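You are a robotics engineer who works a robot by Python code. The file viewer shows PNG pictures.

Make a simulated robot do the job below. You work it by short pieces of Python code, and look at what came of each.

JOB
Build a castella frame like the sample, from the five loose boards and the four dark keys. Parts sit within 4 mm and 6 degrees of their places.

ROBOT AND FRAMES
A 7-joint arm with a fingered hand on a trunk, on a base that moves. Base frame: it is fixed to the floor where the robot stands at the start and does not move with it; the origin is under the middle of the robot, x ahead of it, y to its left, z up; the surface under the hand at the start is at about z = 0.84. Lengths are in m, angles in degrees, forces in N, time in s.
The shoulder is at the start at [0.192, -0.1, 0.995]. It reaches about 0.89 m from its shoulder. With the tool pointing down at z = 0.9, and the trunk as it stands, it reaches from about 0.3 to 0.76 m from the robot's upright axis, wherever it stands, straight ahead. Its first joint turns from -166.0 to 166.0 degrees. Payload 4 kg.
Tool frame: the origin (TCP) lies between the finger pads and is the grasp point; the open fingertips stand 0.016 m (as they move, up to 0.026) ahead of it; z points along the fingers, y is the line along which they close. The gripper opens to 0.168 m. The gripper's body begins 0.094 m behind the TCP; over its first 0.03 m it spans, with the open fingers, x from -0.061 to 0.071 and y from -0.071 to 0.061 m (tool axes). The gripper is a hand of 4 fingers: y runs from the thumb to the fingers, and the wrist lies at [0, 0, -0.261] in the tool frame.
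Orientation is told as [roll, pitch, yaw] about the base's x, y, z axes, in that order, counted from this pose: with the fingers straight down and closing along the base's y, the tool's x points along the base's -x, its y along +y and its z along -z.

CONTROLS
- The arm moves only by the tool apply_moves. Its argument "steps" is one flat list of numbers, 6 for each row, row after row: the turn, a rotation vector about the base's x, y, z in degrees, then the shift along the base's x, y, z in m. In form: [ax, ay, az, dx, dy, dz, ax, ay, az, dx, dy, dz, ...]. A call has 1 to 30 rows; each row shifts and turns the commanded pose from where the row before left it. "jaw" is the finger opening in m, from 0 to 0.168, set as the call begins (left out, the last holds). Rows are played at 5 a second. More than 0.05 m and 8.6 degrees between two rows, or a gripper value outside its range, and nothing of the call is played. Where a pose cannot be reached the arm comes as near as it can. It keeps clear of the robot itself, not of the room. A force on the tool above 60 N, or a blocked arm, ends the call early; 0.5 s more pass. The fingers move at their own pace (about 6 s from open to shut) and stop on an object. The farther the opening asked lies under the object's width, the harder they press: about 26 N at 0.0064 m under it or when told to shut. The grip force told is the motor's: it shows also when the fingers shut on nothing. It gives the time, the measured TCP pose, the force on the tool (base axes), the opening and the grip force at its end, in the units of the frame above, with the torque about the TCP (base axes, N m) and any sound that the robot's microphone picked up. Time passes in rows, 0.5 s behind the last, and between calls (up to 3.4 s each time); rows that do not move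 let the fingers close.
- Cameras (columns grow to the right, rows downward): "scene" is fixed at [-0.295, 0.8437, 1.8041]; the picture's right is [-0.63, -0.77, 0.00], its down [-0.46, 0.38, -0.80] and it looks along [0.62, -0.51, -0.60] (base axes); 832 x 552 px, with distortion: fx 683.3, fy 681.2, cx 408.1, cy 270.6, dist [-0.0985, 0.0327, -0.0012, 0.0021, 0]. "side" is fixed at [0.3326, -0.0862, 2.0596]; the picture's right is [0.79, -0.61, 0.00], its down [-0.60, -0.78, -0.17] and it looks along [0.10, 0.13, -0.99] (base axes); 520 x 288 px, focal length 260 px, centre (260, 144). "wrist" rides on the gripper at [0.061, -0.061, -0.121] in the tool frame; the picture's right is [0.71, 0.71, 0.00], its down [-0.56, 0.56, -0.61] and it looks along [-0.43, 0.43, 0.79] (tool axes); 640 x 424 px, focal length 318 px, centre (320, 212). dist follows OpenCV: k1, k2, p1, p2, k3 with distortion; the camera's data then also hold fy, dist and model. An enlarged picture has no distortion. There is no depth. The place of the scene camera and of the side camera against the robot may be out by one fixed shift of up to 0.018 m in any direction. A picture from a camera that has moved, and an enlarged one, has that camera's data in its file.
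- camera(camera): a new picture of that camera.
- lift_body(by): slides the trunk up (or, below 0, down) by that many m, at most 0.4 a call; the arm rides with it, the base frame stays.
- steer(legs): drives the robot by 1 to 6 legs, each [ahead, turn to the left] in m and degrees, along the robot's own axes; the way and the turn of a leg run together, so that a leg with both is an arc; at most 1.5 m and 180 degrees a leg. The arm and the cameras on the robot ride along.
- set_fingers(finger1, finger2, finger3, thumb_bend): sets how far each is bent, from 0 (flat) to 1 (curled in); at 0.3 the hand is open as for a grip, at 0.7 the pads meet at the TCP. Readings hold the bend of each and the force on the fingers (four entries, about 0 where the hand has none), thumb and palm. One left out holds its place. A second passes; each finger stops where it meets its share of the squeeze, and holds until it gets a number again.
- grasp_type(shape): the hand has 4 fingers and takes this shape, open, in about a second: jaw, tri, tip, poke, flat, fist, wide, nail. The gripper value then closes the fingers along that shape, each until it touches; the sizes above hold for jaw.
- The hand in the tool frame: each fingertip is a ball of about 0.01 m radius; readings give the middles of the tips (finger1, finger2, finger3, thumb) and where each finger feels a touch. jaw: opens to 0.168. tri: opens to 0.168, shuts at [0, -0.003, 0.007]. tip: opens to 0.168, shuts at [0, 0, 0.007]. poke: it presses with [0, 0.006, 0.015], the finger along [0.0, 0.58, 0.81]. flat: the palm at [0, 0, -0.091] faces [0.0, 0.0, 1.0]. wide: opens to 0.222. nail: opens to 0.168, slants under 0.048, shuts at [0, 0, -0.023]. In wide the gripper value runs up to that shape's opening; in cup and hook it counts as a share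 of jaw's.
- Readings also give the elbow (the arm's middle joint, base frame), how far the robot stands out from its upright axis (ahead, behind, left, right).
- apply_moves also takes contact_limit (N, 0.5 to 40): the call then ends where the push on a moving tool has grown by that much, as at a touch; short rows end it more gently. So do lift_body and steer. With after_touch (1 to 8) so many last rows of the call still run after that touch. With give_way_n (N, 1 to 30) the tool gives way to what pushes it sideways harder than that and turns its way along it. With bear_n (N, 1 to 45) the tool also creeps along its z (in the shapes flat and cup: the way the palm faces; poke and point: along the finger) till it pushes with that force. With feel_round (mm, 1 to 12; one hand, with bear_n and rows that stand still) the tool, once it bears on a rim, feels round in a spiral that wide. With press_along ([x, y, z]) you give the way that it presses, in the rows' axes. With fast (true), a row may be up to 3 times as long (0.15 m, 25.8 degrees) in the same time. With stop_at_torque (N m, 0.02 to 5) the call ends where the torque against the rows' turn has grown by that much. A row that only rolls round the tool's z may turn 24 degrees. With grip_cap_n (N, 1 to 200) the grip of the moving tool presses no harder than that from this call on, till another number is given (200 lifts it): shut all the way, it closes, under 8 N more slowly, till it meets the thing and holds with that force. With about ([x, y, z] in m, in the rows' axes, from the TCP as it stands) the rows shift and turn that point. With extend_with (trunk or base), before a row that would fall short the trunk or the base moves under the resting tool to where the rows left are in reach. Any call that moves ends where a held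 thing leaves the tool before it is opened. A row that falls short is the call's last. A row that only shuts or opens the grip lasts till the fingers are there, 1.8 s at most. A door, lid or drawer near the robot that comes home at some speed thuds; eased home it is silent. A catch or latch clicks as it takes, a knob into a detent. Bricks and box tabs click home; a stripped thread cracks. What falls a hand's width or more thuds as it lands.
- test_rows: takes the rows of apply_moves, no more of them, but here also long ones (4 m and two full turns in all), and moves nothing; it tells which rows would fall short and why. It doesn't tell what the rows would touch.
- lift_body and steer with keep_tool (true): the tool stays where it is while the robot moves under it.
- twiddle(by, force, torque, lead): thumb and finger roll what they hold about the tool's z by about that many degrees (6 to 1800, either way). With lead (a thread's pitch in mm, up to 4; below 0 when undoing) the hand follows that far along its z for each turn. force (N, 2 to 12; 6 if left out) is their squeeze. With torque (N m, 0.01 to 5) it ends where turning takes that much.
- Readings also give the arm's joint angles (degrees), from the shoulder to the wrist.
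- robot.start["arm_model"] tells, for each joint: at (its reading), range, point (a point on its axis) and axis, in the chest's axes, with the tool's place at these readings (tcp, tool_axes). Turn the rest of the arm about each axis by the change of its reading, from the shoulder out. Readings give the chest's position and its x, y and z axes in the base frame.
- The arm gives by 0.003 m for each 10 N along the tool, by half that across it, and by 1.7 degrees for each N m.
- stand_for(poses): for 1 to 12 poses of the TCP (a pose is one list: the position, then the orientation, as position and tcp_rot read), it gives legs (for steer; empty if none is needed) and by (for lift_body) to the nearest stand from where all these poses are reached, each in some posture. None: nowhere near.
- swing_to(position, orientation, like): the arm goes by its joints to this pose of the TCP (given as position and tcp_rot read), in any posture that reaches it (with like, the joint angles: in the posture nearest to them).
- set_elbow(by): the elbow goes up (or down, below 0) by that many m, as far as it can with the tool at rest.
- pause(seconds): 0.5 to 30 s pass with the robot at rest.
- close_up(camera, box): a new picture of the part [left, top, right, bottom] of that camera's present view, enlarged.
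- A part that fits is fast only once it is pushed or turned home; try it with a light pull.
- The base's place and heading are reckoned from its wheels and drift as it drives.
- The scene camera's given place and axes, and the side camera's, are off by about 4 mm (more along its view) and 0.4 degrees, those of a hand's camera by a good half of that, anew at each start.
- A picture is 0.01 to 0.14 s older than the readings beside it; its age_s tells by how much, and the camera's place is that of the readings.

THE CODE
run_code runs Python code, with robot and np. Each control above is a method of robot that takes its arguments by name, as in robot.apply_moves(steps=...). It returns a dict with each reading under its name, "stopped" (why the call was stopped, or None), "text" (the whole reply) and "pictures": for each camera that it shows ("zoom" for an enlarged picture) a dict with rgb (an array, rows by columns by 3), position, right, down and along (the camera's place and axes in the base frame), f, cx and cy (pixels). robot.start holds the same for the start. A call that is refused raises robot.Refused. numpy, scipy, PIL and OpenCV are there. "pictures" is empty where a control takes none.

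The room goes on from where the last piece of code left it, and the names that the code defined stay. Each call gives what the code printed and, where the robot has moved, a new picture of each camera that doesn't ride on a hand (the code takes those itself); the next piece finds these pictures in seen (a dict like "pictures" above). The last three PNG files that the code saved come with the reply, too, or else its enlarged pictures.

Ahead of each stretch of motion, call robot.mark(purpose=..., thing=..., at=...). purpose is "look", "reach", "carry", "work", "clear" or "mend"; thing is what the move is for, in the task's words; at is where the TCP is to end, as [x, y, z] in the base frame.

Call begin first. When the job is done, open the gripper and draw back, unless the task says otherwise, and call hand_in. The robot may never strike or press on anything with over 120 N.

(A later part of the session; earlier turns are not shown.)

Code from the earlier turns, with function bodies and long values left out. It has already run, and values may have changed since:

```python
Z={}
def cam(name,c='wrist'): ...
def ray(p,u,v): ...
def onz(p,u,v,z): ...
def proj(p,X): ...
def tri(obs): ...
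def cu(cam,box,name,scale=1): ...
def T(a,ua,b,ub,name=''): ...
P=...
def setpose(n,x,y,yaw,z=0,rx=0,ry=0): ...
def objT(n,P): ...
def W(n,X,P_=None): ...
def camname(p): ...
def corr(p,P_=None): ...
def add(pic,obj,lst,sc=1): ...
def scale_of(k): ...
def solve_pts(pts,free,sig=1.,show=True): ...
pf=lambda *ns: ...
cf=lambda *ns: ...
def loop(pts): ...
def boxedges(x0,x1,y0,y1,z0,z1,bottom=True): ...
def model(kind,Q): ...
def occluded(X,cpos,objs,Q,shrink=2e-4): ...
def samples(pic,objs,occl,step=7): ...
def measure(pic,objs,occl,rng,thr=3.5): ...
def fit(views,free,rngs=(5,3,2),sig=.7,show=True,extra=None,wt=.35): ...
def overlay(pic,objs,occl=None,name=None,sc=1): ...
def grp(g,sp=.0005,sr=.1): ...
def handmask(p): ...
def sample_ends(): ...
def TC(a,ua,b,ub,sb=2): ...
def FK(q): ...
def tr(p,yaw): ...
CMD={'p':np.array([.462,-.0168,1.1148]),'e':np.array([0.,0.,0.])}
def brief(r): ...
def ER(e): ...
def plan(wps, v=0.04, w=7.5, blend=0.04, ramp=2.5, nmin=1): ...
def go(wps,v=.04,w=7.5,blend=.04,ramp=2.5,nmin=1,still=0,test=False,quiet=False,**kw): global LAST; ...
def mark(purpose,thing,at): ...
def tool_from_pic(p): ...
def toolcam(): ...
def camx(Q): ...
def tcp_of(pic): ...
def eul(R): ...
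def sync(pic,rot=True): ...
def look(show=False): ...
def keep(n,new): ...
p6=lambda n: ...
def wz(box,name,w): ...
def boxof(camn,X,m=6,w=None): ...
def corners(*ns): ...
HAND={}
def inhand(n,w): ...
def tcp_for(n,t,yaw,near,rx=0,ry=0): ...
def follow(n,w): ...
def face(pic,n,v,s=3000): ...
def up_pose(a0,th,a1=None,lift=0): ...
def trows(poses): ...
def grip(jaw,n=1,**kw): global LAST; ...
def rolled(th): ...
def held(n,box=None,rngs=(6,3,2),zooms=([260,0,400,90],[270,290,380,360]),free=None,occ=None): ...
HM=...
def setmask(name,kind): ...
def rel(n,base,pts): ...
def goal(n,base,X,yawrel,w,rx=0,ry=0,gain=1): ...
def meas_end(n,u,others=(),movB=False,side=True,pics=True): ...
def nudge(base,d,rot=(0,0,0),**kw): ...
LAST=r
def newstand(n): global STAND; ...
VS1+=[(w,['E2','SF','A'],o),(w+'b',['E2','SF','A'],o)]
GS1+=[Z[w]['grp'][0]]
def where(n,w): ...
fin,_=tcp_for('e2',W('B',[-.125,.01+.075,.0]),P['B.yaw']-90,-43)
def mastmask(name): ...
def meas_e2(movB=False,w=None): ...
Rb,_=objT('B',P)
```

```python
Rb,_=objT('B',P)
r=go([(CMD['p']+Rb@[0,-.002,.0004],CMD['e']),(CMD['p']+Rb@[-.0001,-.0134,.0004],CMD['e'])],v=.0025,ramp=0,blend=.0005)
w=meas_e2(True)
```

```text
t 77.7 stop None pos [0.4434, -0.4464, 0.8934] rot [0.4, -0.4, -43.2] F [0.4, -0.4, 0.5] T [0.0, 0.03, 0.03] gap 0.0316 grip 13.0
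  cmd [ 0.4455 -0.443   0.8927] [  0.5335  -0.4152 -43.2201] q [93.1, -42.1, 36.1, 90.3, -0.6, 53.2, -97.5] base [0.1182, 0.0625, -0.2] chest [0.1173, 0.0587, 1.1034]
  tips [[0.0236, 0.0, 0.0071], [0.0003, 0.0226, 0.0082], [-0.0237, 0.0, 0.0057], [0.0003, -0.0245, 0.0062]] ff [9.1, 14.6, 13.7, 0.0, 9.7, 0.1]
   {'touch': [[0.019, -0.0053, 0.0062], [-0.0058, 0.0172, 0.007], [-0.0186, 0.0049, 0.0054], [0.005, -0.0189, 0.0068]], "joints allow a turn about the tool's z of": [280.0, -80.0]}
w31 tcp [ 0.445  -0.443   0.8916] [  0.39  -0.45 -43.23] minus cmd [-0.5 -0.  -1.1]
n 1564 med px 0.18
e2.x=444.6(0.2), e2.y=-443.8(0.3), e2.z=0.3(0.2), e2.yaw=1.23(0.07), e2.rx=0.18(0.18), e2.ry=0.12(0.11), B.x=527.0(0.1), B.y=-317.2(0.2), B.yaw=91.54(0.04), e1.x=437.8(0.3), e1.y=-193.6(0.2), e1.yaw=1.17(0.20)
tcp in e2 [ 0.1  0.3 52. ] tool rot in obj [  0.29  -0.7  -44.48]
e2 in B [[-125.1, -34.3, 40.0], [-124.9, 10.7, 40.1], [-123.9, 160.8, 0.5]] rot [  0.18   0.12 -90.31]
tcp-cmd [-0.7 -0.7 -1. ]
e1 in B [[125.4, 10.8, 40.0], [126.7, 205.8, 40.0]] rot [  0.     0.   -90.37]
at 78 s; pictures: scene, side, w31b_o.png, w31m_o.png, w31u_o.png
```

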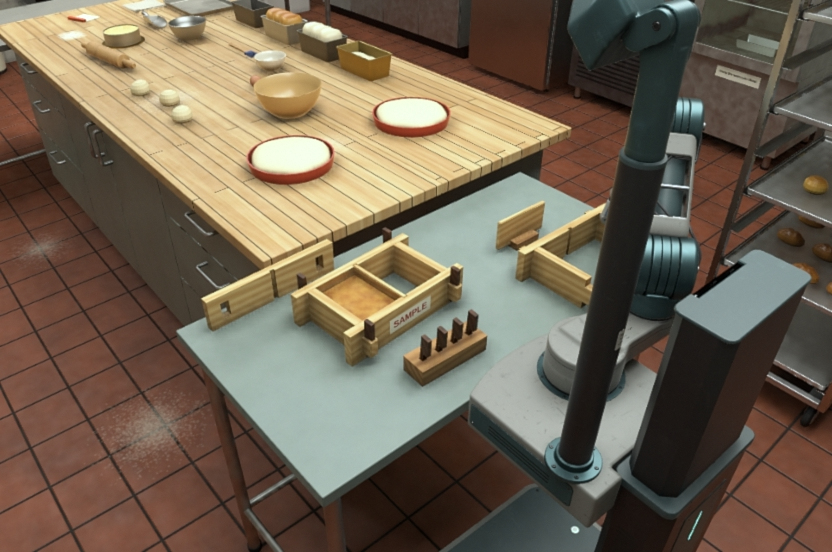

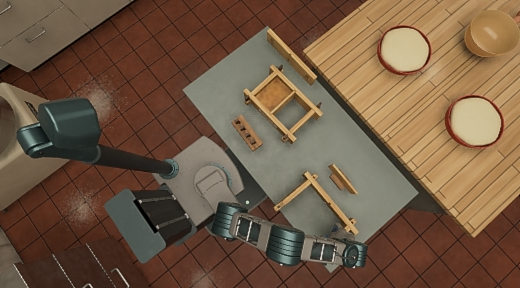

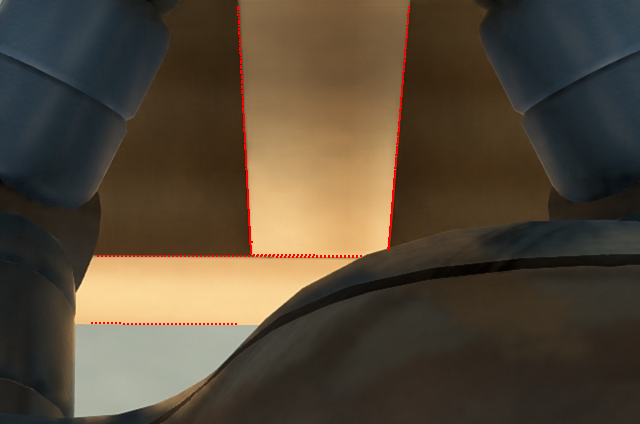

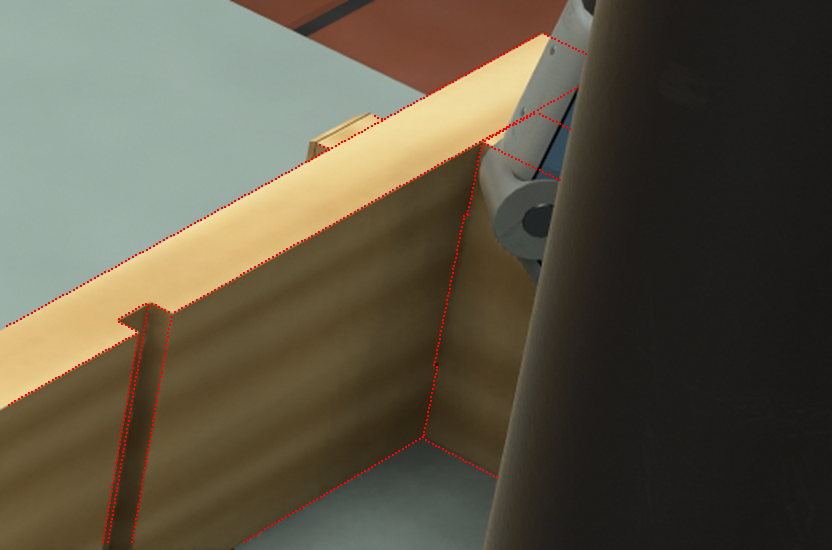

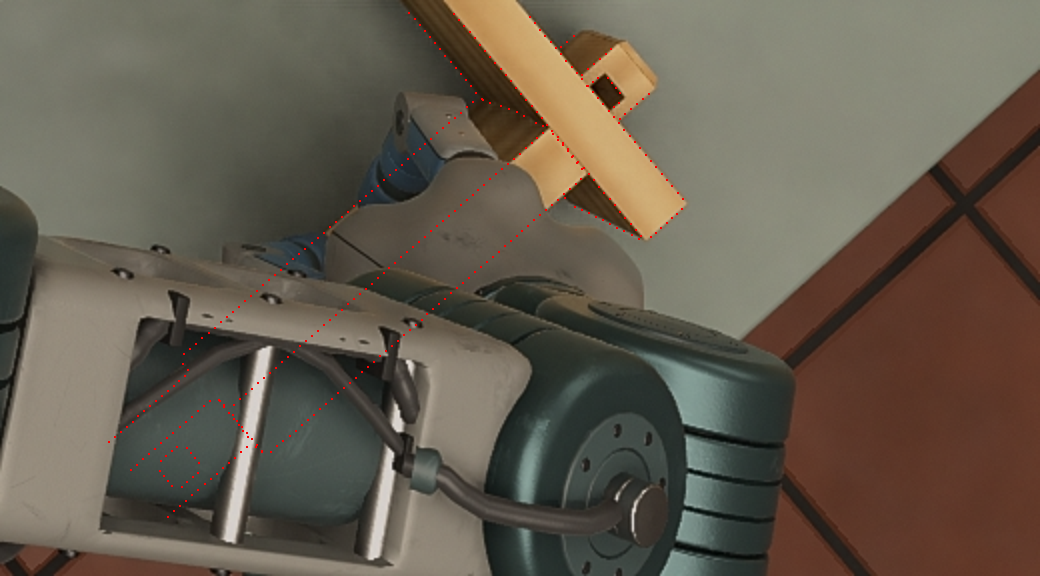

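```python
mark('clear','second end board',CMD['p']+[0,0,.1])
r=grip(.058,1)
gA=W('A',[0,0,.053]); yaw=P['A.yaw']-135
mark('reach','second side board',gA)
c=CMD['p']
wps=[(c+[0,0,.108],[0,0,-43.3]),(gA+[-.018,-.012,.112],yaw),(gA+[0,0,.06],yaw)]
print(trows(wps))
r=go(wps,v=.042,ramp=3.5,blend=[.045,.025])
w=look(); setmask(w,'open58'); overlay(w,['A'],sc=2)
for a in('z','rx','ry'): P['e2.'+a]=0
o=['B','e1','e2']
cu('side',boxof('side',corners(*o),4),w+'t',2); cu('scene',boxof('scene',corners('A')),w+'s')
fit([(w+'t',o,o)],pf(*o),rngs=(3,2)); rel('e1','B',[[.075,0,.04],[-.12,0,.04]]); rel('e2','B',[[.075,0,.04],[-.12,0,.04]])
```

```text
t 78.9 stop None pos [0.4439, -0.4451, 0.8918] rot [0.4, -0.4, -43.2] F [-0.1, -0.5, 0.6] T [0.0, 0.0, -0.03] gap 0.0592 grip 0.1
  cmd [ 0.4455 -0.443   0.8927] [  0.5335  -0.4152 -43.2201] q [93.1, -42.1, 36.2, 90.4, -0.7, 53.0, -97.5] base [0.1182, 0.0625, -0.2] chest [0.1173, 0.0587, 1.1034]
  tips [[0.0393, 0.0004, 0.0062], [0.0005, 0.0395, 0.0077], [-0.0385, 0.0, 0.0059], [0.0006, -0.0386, 0.0075]] ff [0.0, 0.0, 0.0, 0.0, 0.0, 0.0]
   {'mean force': [0.05, -0.33, 0.9], "joints allow a turn about the tool's z of": [280.0, -80.0]}
every row is in reach
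t 84.8 stop None pos [0.825, 0.3248, 0.9517] rot [-0.1, -0.3, -41.4] F [-0.1, 0.2, -0.2] T [0.02, -0.02, 0.0] gap 0.0586 grip 0.0
  cmd [0.8261 0.3258 0.9524] [  0.       0.     -41.4689] q [-9.5, -18.2, 64.1, 27.7, 8.6, 88.2, -29.6] base [0.1182, 0.0625, -0.2] chest [0.1173, 0.059, 1.1033]
  tips [[0.0393, 0.0004, 0.0062], [0.0005, 0.0395, 0.0077], [-0.0385, 0.0, 0.0059], [0.0006, -0.0386, 0.0075]] ff [0.0, 0.0, 0.0, 0.0, 0.0, 0.0]
   {"joints allow a turn about the tool's z of": [220.0, -170.0]}
w32 tcp [0.8255 0.325  0.9512] [ -0.16  -0.24 -41.53] minus cmd [-0.6 -0.8 -1.3]
n 227 med px 0.08
B.x=527.0(0.3), B.y=-316.9(1.1), B.yaw=91.56(0.19), e1.x=439.0(1.3), e1.y=-193.1(0.4), e1.yaw=1.06(0.38), e2.x=445.1(1.7), e2.y=-444.1(0.4), e2.yaw=1.34(0.33)
e1 in B [[125.5, 9.6, 40.0], [127.2, 204.6, 40.0]] rot [  0.    0.  -90.5]
e2 in B [[-125.2, 10.3, 40.0], [-124.5, 205.3, 40.0]] rot [  0.     0.   -90.22]
at 85 s; pictures: scene, side, w32_o.png, w32t.png, w32s.png
```

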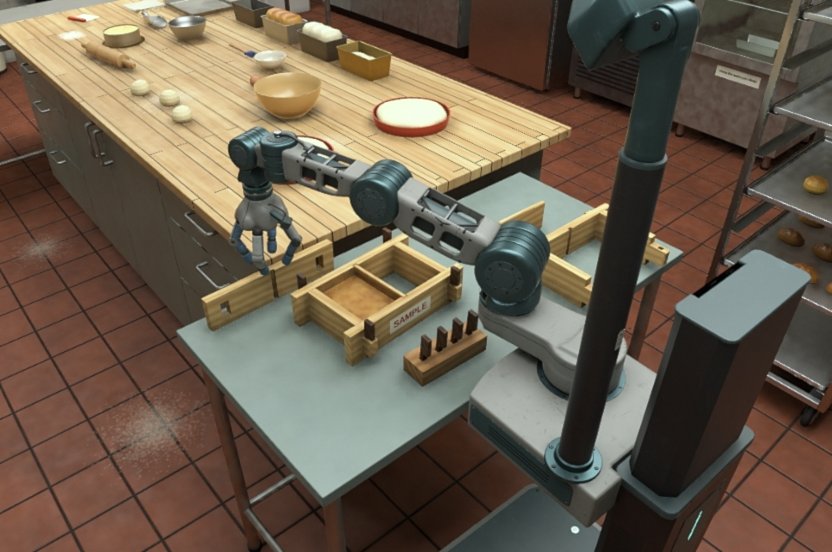

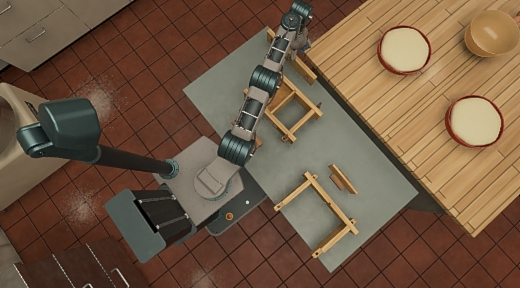

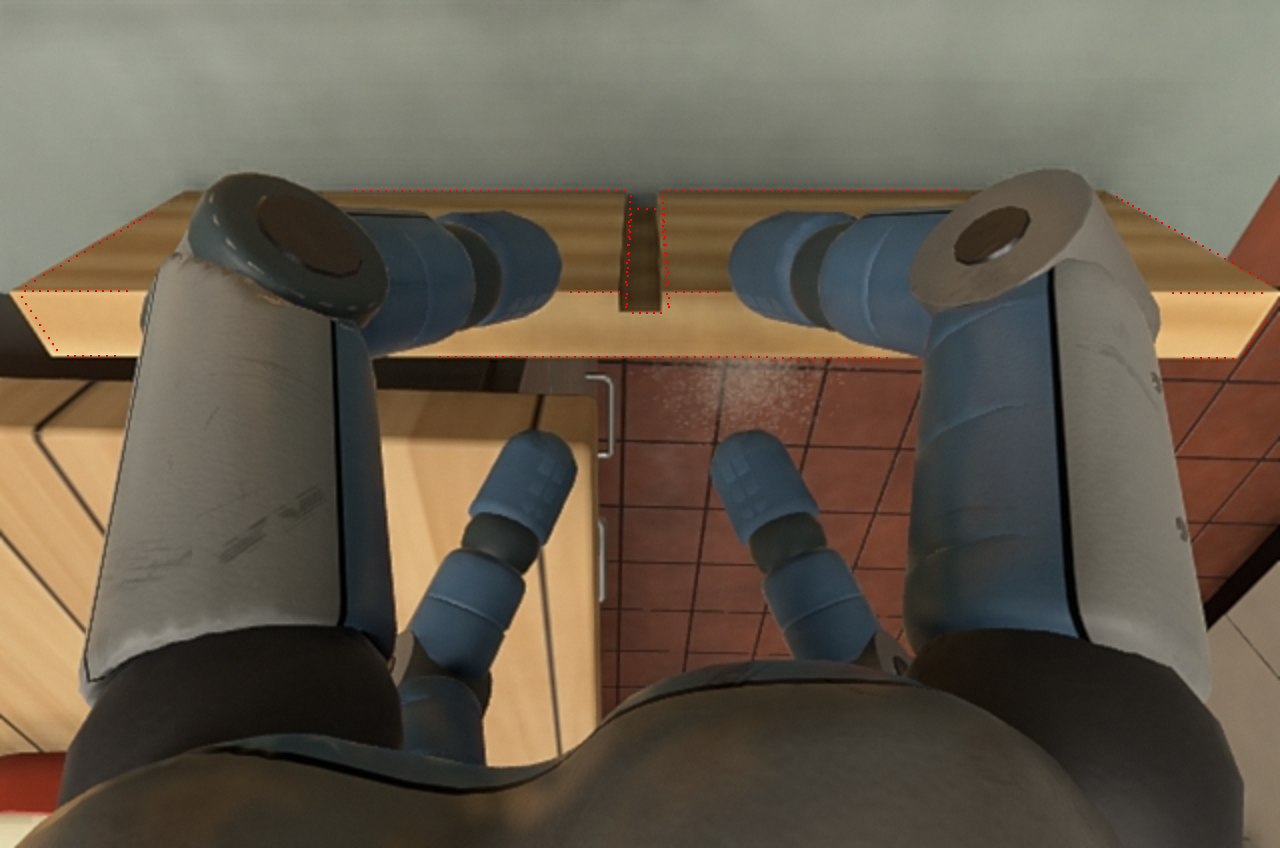

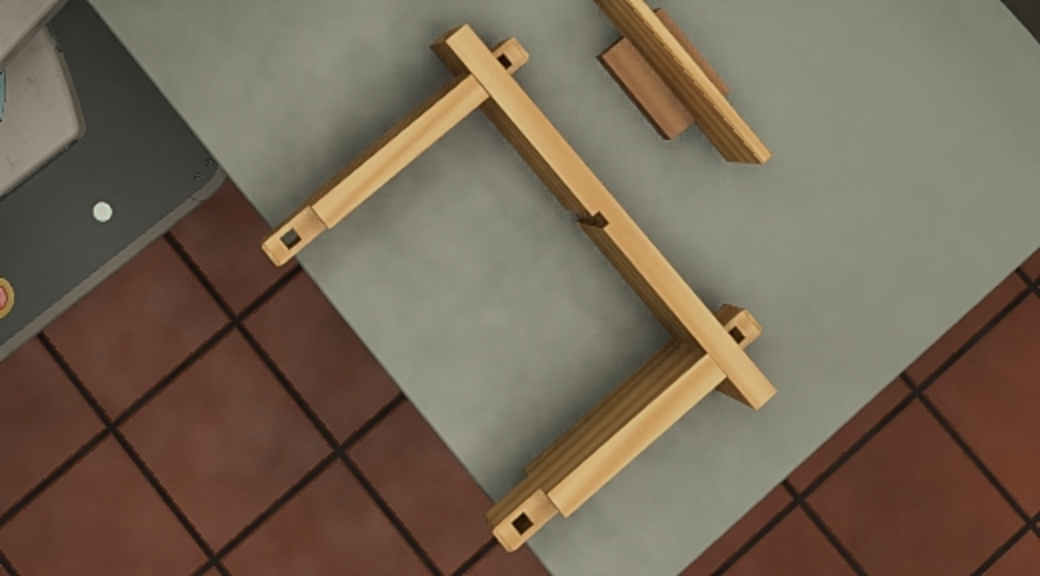

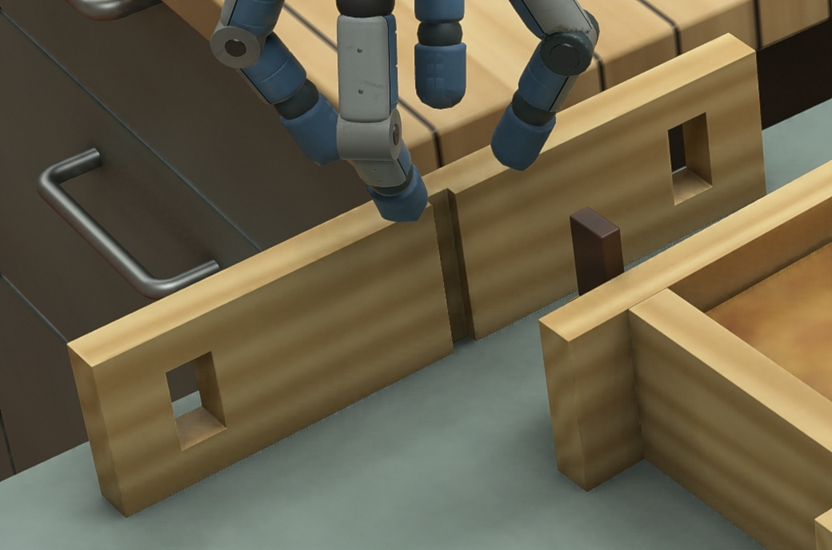

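```python
setpose('e1',.4378,-.1936,1.2); setpose('e2',.4446,-.4438,1.27); setpose('B',.527,-.3172,91.55)
VS1+=[(w,['A'],['A'])]; GS1+=[Z[w]['grp'][0]]
keep('A','a')
fit([(w,['a'],['a'])],pf('a'),rngs=(5,3,2),sig=1.2); d=where('a',w)
gA=W('a',[0,0,.053])
r=go([(gA-.5*d-[.0004,0,0],[0,0,yaw])],v=.018,ramp=2.5,jaw=.053)
w=look(); setmask(w,'open58')
fit([(w,['a'],['a'])],pf('a'),rngs=(5,3,2),sig=1.2); d=where('a',w); overlay(w,['a'],sc=2)
```

```text
n 164 med px 0.36
a.x=826.0(0.2), a.y=323.6(0.4), a.yaw=93.62(0.11)
tcp in a [  1.4   0.3 111.7] [  -0.16   -0.24 -135.15] tcp-cmd [-0.6 -0.8 -1.3]
t 86.4 stop None pos [0.8254, 0.3234, 0.8949] rot [0.0, -0.3, -41.4] F [-0.7, -0.6, -0.2] T [-0.01, -0.01, 0.03] gap 0.0529 grip 0.1
  cmd [0.8259 0.324  0.8931] [  0.       0.     -41.4689] q [-7.3, -19.9, 65.0, 37.4, 1.5, 77.6, -22.9] base [0.1182, 0.0625, -0.2] chest [0.1175, 0.0591, 1.103]
  tips [[0.0364, -0.0003, 0.0061], [-0.0004, 0.036, 0.0072], [-0.0369, -0.0006, 0.0073], [0.0006, -0.0356, 0.0068]] ff [0.0, 0.1, 0.1, 0.1, 0.0, 0.1]
   {"joints allow a turn about the tool's z of": [200.0, -180.0]}
w33 tcp [0.8272 0.3241 0.8939] [ -0.12  -0.39 -41.53] minus cmd [1.4 0.1 0.8]
n 144 med px 0.41
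a.x=827.4(0.2), a.y=323.8(0.3), a.yaw=93.64(0.12)
tcp in a [ 0.3  0.2 54.5] [  -0.12   -0.39 -135.17] tcp-cmd [1.4 0.1 0.8]
at 86 s; pictures: scene, side, w33_o.png
```

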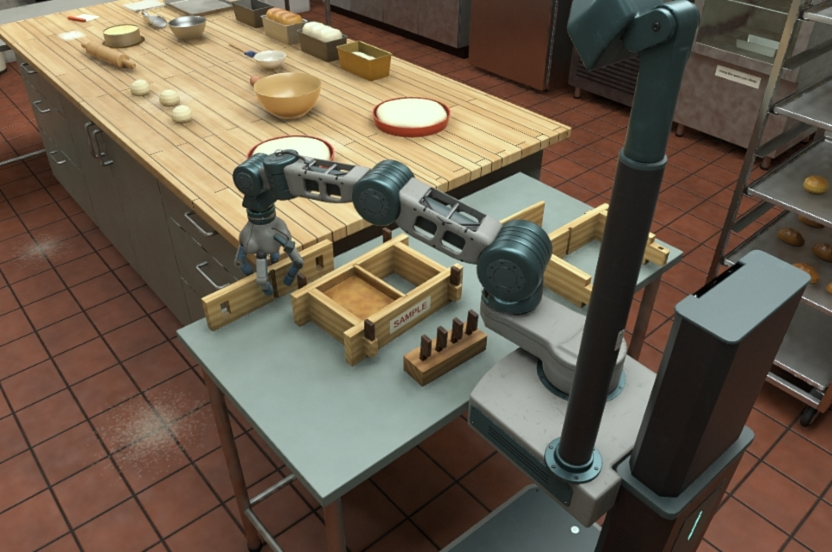

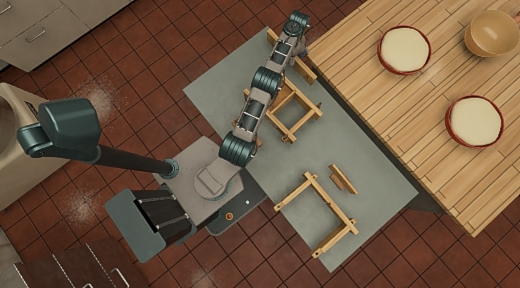

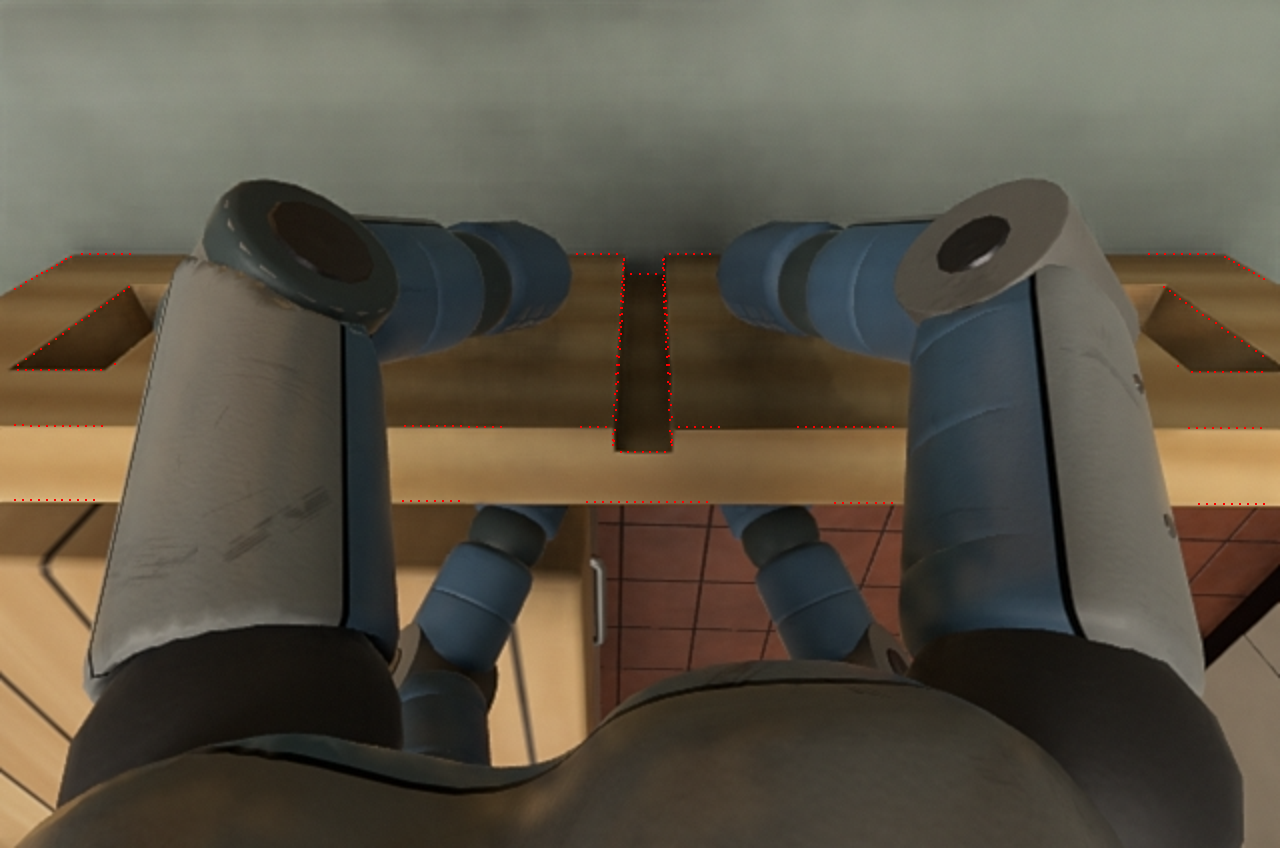

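```python
r=grip(0,1,grip_cap_n=16)
def heldA(extra=(),scene=True,mast=False,mov=(),side=False):
    n='a'; w=look()
    if n in HAND: follow(n,w)
    o=[n]+list(extra)
    wz([0,70,150,270],w+'l',w); wz([490,70,640,270],w+'r',w); wz([210,120,430,270],w+'c',w)
    for k in('','l','r','c'): setmask(w+k,'board2')
    vs=[(w+k,o,o) for k in('','l','r','c')]
    if scene:
        cu('scene',boxof('scene',corners(n),8),w+'s'); vs.append((w+'s',o,o+['SF']))
        if mast: mastmask(w+'s')
    if side: cu('side',boxof('side',corners(*o),4),w+'t',2); vs.append((w+'t',o,o))
    fr=p6(n)+cf(Z[w]['grp'][0])+pf(*mov)
    fit([v for v in vs if v[0][-1] not in 'lrc'],fr,rngs=(6,3),sig=1.2,show=False)
    fit(vs,fr,rngs=(5,3,2),show=[n,*mov]); inhand(n,w); return w
HM['board2']=[[(0,848),(50,848),(60,760),(104,650),(255,285),(285,228),(330,210),(420,246),(575,255),(612,280),(622,325),(590,370),(450,392),(428,400),(415,605),(440,595),(490,505),(595,505),(520,650),(508,765),(560,755),(625,690),(770,655),(697,505),(800,505),(850,600),(880,615),(862,400),(840,385),(705,370),(668,325),(680,280),(715,255),(880,245),(950,210),(1000,225),(1070,345),(1190,680),(1250,800),(1250,848)]]
P['a.z']=.0005
w=heldA(); overlay(w,['a'],sc=2); overlay(w+'s',['a'],['a','SF'])
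c=CMD['p']; wps=[(c+[-.002,0,.012],CMD['e']),(c+[-.032,-.006,.065],CMD['e']),(c+[-.04,-.01,.13],CMD['e'])]
print(trows(wps))
```

```text
t 88.7 stop None pos [0.8243, 0.3223, 0.8945] rot [0.0, -0.3, -41.4] F [-0.1, -0.6, -0.8] T [0.0, 0.01, 0.03] gap 0.0316 grip 16.0
  cmd [0.8259 0.324  0.8931] [  0.       0.     -41.4689] q [-7.2, -20.0, 64.9, 37.5, 1.4, 77.6, -22.8] base [0.1182, 0.0625, -0.2] chest [0.1175, 0.0591, 1.103]
  tips [[0.0238, 0.0001, 0.0059], [-0.0006, 0.0231, 0.0058], [-0.0233, 0.0006, 0.0058], [-0.0006, -0.0231, 0.006]] ff [12.7, 13.3, 13.3, 0.0, 14.0, 0.1]
   {'mean force': [0.04, -0.09, 0.19], 'touch': [[0.0187, 0.0045, 0.0065], [0.0046, 0.0188, 0.0065], [-0.0186, -0.005, 0.006], [-0.0053, -0.0191, 0.0059]], "joints allow a turn about the tool's z of": [200.0, -180.0]}
w34 tcp [0.825  0.3245 0.8935] [ -0.04  -0.35 -41.51] minus cmd [-0.8  0.5  0.5]
n 1249 med px 0.18
a.x=825.8(0.4), a.y=326.5(0.2), a.z=1.7(0.3), a.yaw=93.66(0.06), a.rx=0.59(0.08), a.ry=0.10(0.05)
tcp in a [-0.1  0.4 52.7] tool rot in obj [   0.58   -0.72 -135.16]
every row is in reach
at 89 s; pictures: scene, side, w34s.png, w34_o.png, w34s_o.png
```

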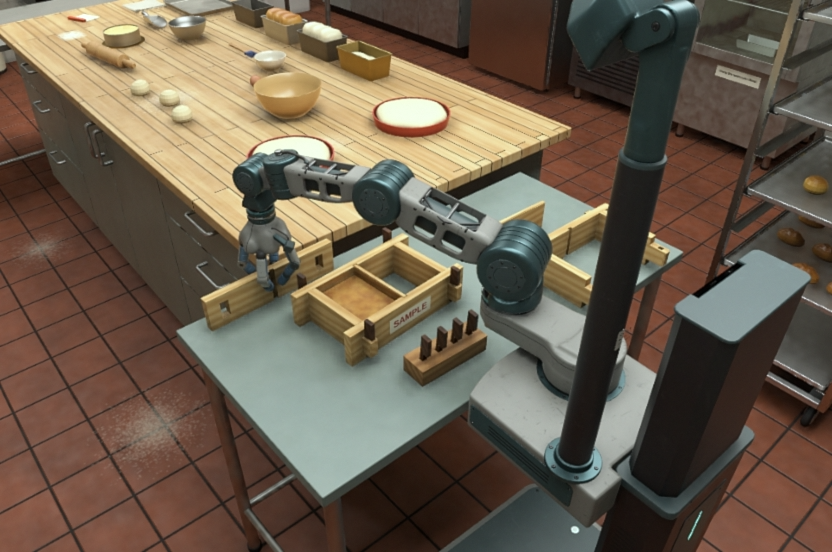

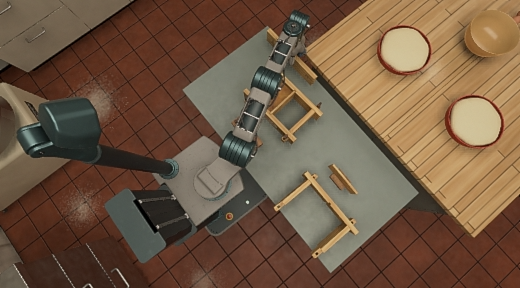

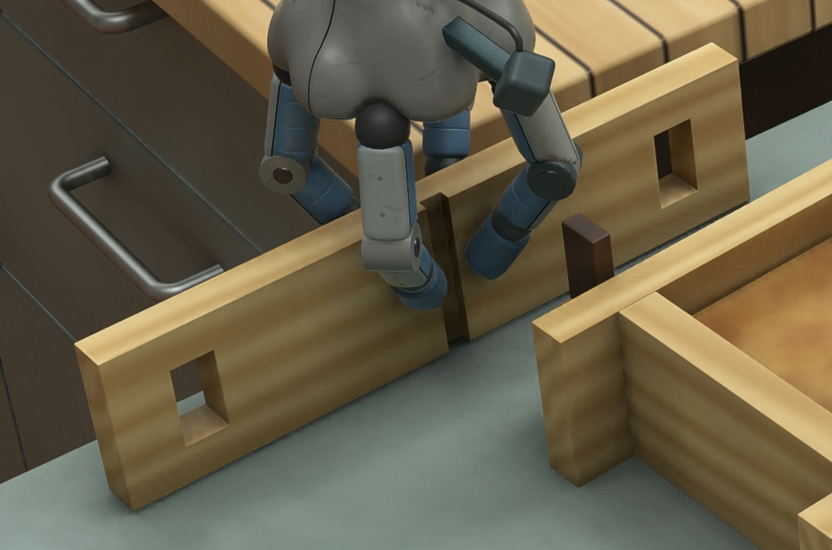

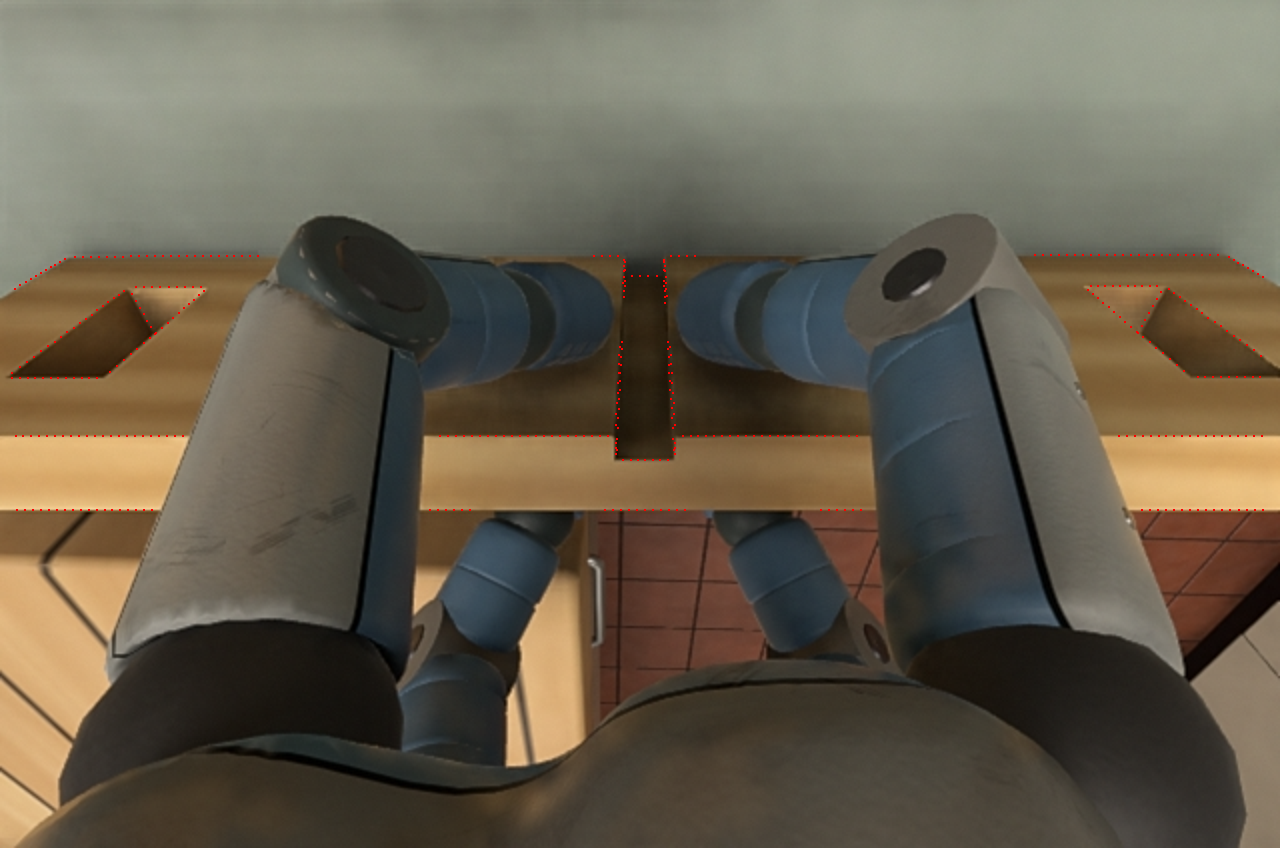

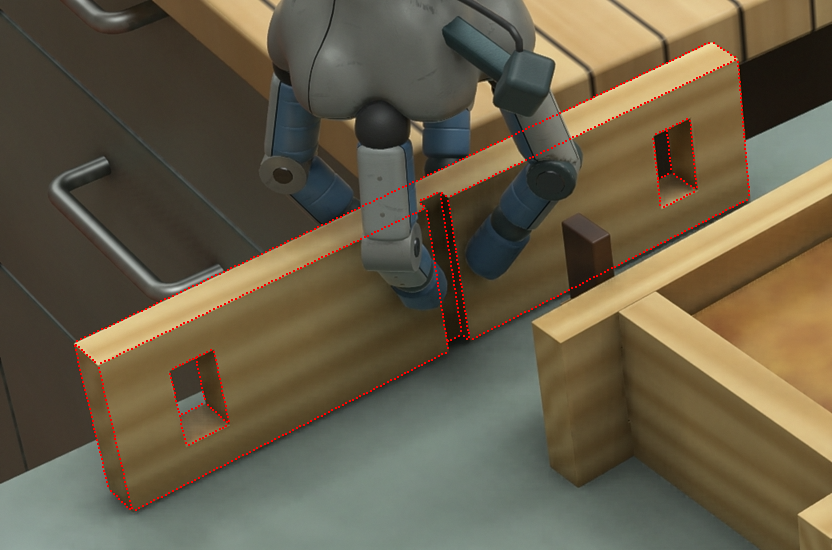

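```python
finA,eA=tcp_for('a',W('B',[0,.17,0]),P['B.yaw']-180,-223)
mark('carry','second side board',finA)
r=go(wps,v=.022,ramp=3,blend=[.006,.02])
w=heldA(); overlay(w,['a'],sc=2)
```

```text
t 91.5 stop None pos [0.7846, 0.3118, 1.0227] rot [0.0, -0.3, -41.4] F [-0.5, 0.1, -1.5] T [0.0, -0.02, -0.03] gap 0.0316 grip 15.8
  cmd [0.7859 0.314  1.0231] [  0.       0.     -41.4689] q [-6.0, -23.5, 46.1, 46.2, 7.5, 87.6, -26.7] base [0.1182, 0.0625, -0.2] chest [0.1175, 0.0591, 1.103]
  tips [[0.0238, 0.0001, 0.0059], [-0.0006, 0.0231, 0.0058], [-0.0233, 0.0006, 0.0058], [-0.0006, -0.0231, 0.006]] ff [12.5, 13.1, 13.4, 0.0, 13.9, 0.0]
   {'touch': [[0.0189, 0.0046, 0.0065], [0.0049, 0.0192, 0.0063], [-0.0185, -0.0049, 0.0059], [-0.0048, -0.0197, 0.006]], "joints allow a turn about the tool's z of": [230.0, -180.0]}
w35 tcp [0.7855 0.3147 1.0215] [ -0.08  -0.27 -41.54] minus cmd [-0.4  0.7 -1.6]
n 1298 med px 0.2
a.x=786.1(0.4), a.y=315.6(0.2), a.z=129.9(0.3), a.yaw=93.67(0.06), a.rx=0.70(0.08), a.ry=0.13(0.05)
tcp in a [ 0.1  0.5 52.7] tool rot in obj [   0.55   -0.77 -135.21]
at 92 s; pictures: scene, side, w35c.png, w35s.png, w35_o.png
```

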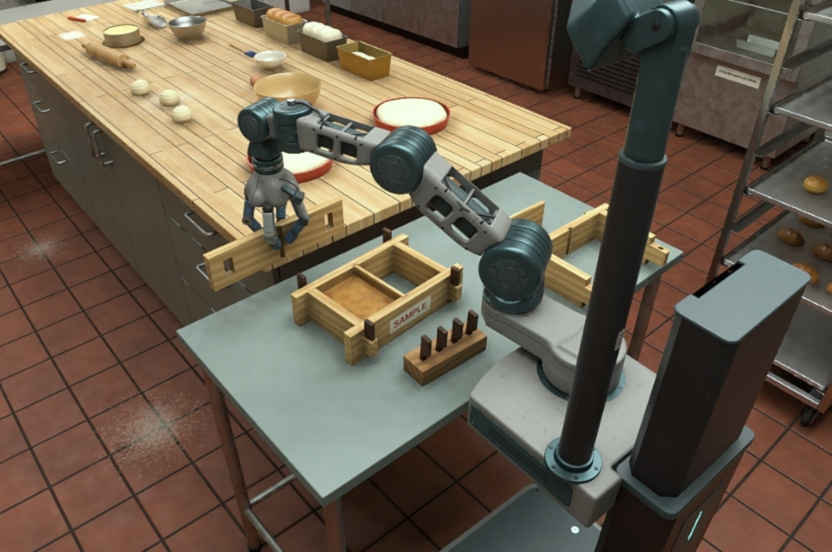

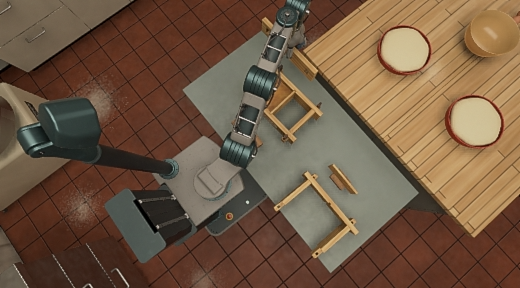

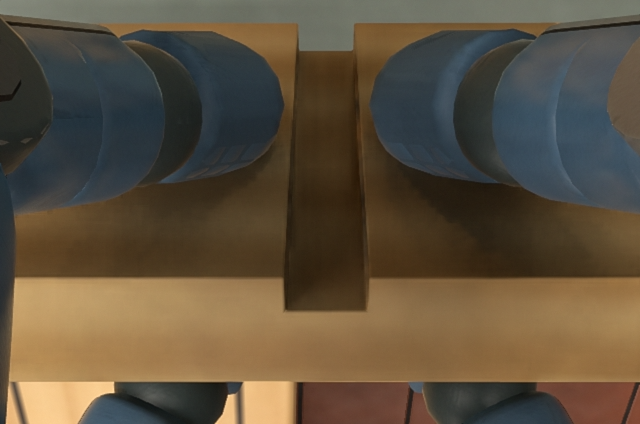

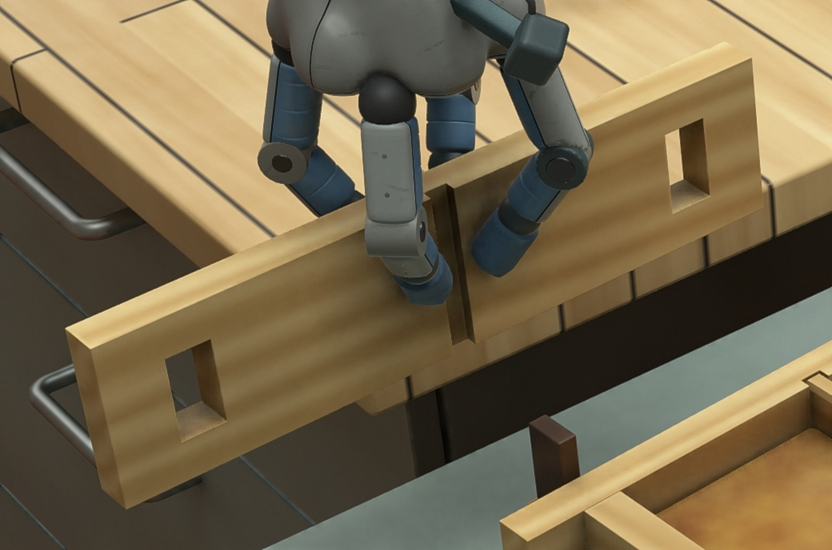

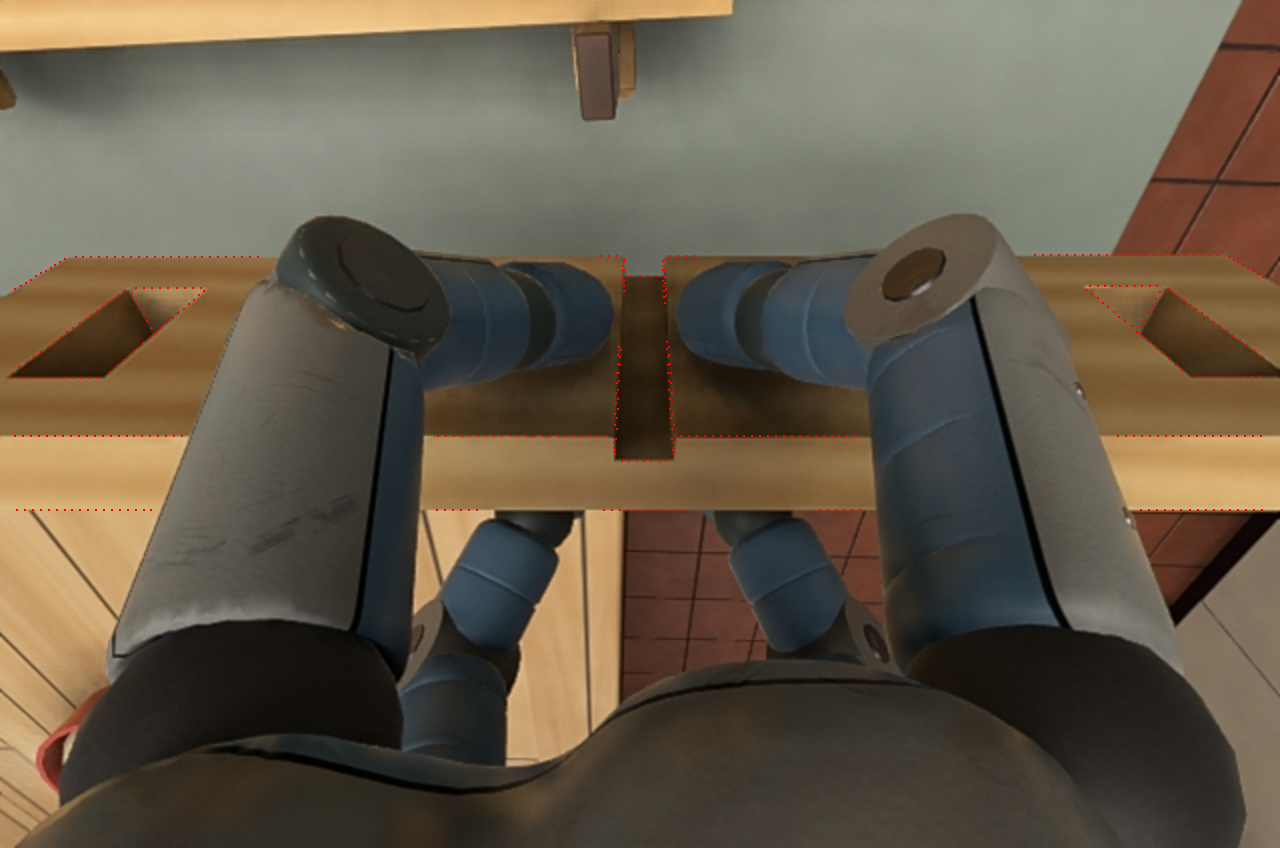

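```python
p_before=np.array(LAST['chest position'])
r=robot.steer(legs=[[-.12,0]]); LAST=r; brief(r); print(r['chest axes'])
CMD['p']=CMD['p']+np.array(r['chest position'])-p_before; CMD['e']=np.array([0,0,r['tcp_rot'][2]])
newstand('S2'); P['S2.x']=P['S1.x'];P['S2.y']=P['S1.y']
w=look(); follow('a',w); setmask(w,'board2'); o=['a','SF','SN','SE1','SE2','SD']
overlay(w,o,sc=2)
```

```text
t 93.4 stop None pos [0.6677, 0.3144, 1.0225] rot [0.0, -0.3, -41.4] F [-0.5, 0.4, -2.4] T [-0.02, 0.01, 0.0] gap 0.0316 grip 16.1
  cmd [0.7859 0.314  1.0231] [  0.       0.     -41.4689] q [-6.0, -23.5, 46.1, 46.2, 7.5, 87.6, -26.7] base [0.0013, 0.0568, -0.1] chest [0.0002, 0.0618, 1.1039]
  tips [[0.0238, 0.0001, 0.0059], [-0.0006, 0.0231, 0.0058], [-0.0233, 0.0006, 0.0058], [-0.0006, -0.0231, 0.006]] ff [13.7, 14.4, 13.4, 0.0, 14.3, 0.0]
   {'touch': [[0.0187, 0.0047, 0.0059], [0.0048, 0.0178, 0.0059], [-0.0187, -0.0049, 0.006], [-0.0049, -0.0186, 0.0056]]}
[[1.0, -0.0023, -0.0002], [0.0023, 1.0, -0.0002], [0.0002, 0.0002, 1.0]]
w36 tcp [0.6692 0.3167 1.0215] [ -0.13  -0.35 -41.44] minus cmd [ 0.7 -0.  -2.4]
at 93 s; pictures: scene, side, w36_o.png
```

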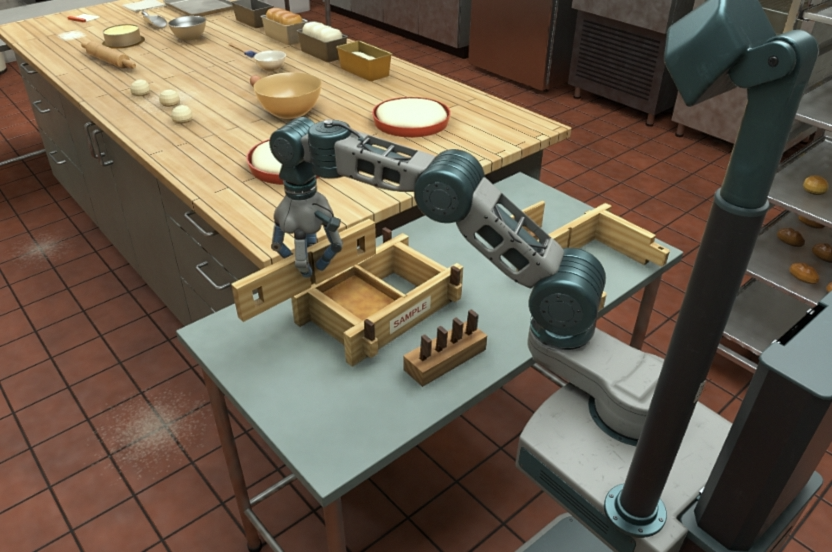

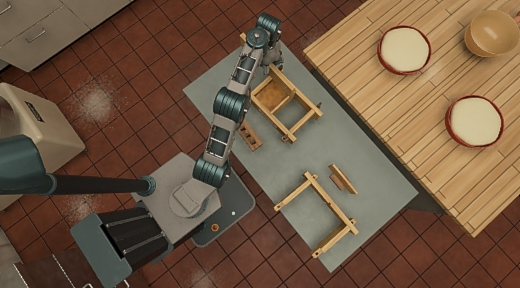

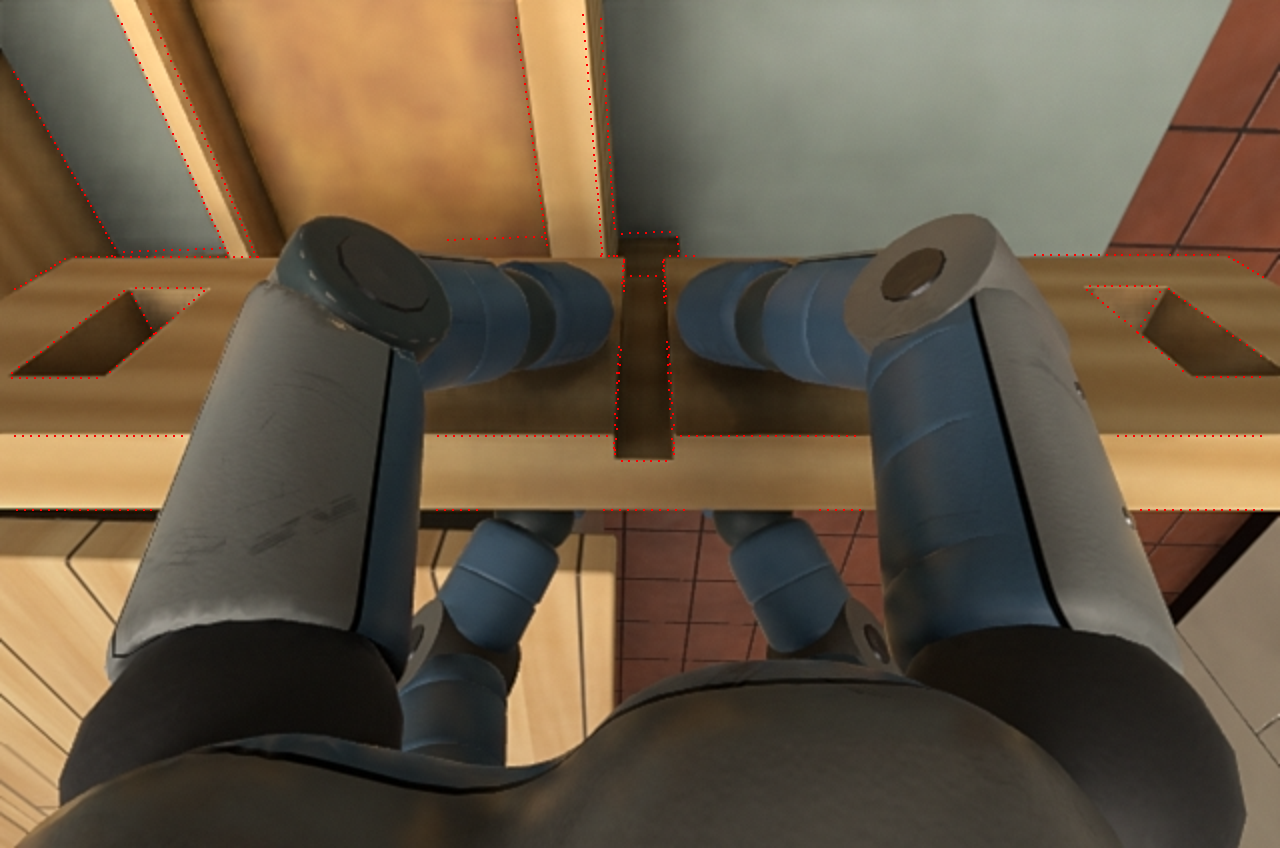

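```python
CMD['p'][2]-=.001
pre,e=tcp_for('a',W('B',[.001,.233,.02]),P['B.yaw']-180,-223); print(pre,e)
wps=[([.57,-.17,1.015],[0,0,-172]),([pre[0]+.002,pre[1],.997],e),(pre,e)]
print(trows(wps))
r=go(wps,v=.028,w=6.5,blend=[.12,.03],ramp=4)
w=look(); follow('a',w); setmask(w,'board2'); o=['a','e1','e2','B']
overlay(w,o,sc=2); cu('scene',boxof('scene',corners(*o)),w+'s'); overlay(w+'s',o)
```

```text
[ 0.2945 -0.3226  0.9121] [   0.5487   -0.7697 -223.6608]
every row is in reach
t 102.0 stop None pos [0.2925, -0.3267, 0.9124] rot [0.7, -1.0, 136.5] F [-0.5, 0.0, -1.2] T [0.04, -0.02, 0.0] gap 0.0321 grip 15.9
  cmd [ 0.2945 -0.3226  0.9121] [   0.5487   -0.7697 -223.6608] q [59.1, -1.5, 7.3, 129.9, 1.2, 43.7, 75.0] base [0.0014, 0.0568, -0.1] chest [-0.0, 0.0614, 1.1037]
  tips [[0.0238, 0.0001, 0.0059], [-0.0006, 0.0231, 0.0058], [-0.0233, 0.0006, 0.0058], [-0.0006, -0.0231, 0.006]] ff [13.6, 14.6, 14.0, 0.1, 14.9, 0.0]
   {'touch': [[0.0189, 0.005, 0.0067], [0.0048, 0.0187, 0.0068], [-0.019, -0.0047, 0.0067], [-0.0052, -0.0184, 0.0063]], "joints allow a turn about the tool's z of": [110.0, -260.0]}
w37 tcp [ 0.2942 -0.3247  0.9131] [   0.67   -0.97 -223.54] minus cmd [-0.3 -2.1  0.9]
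at 102 s; pictures: scene, side, w37_o.png, w37s.png, w37s_o.png
```

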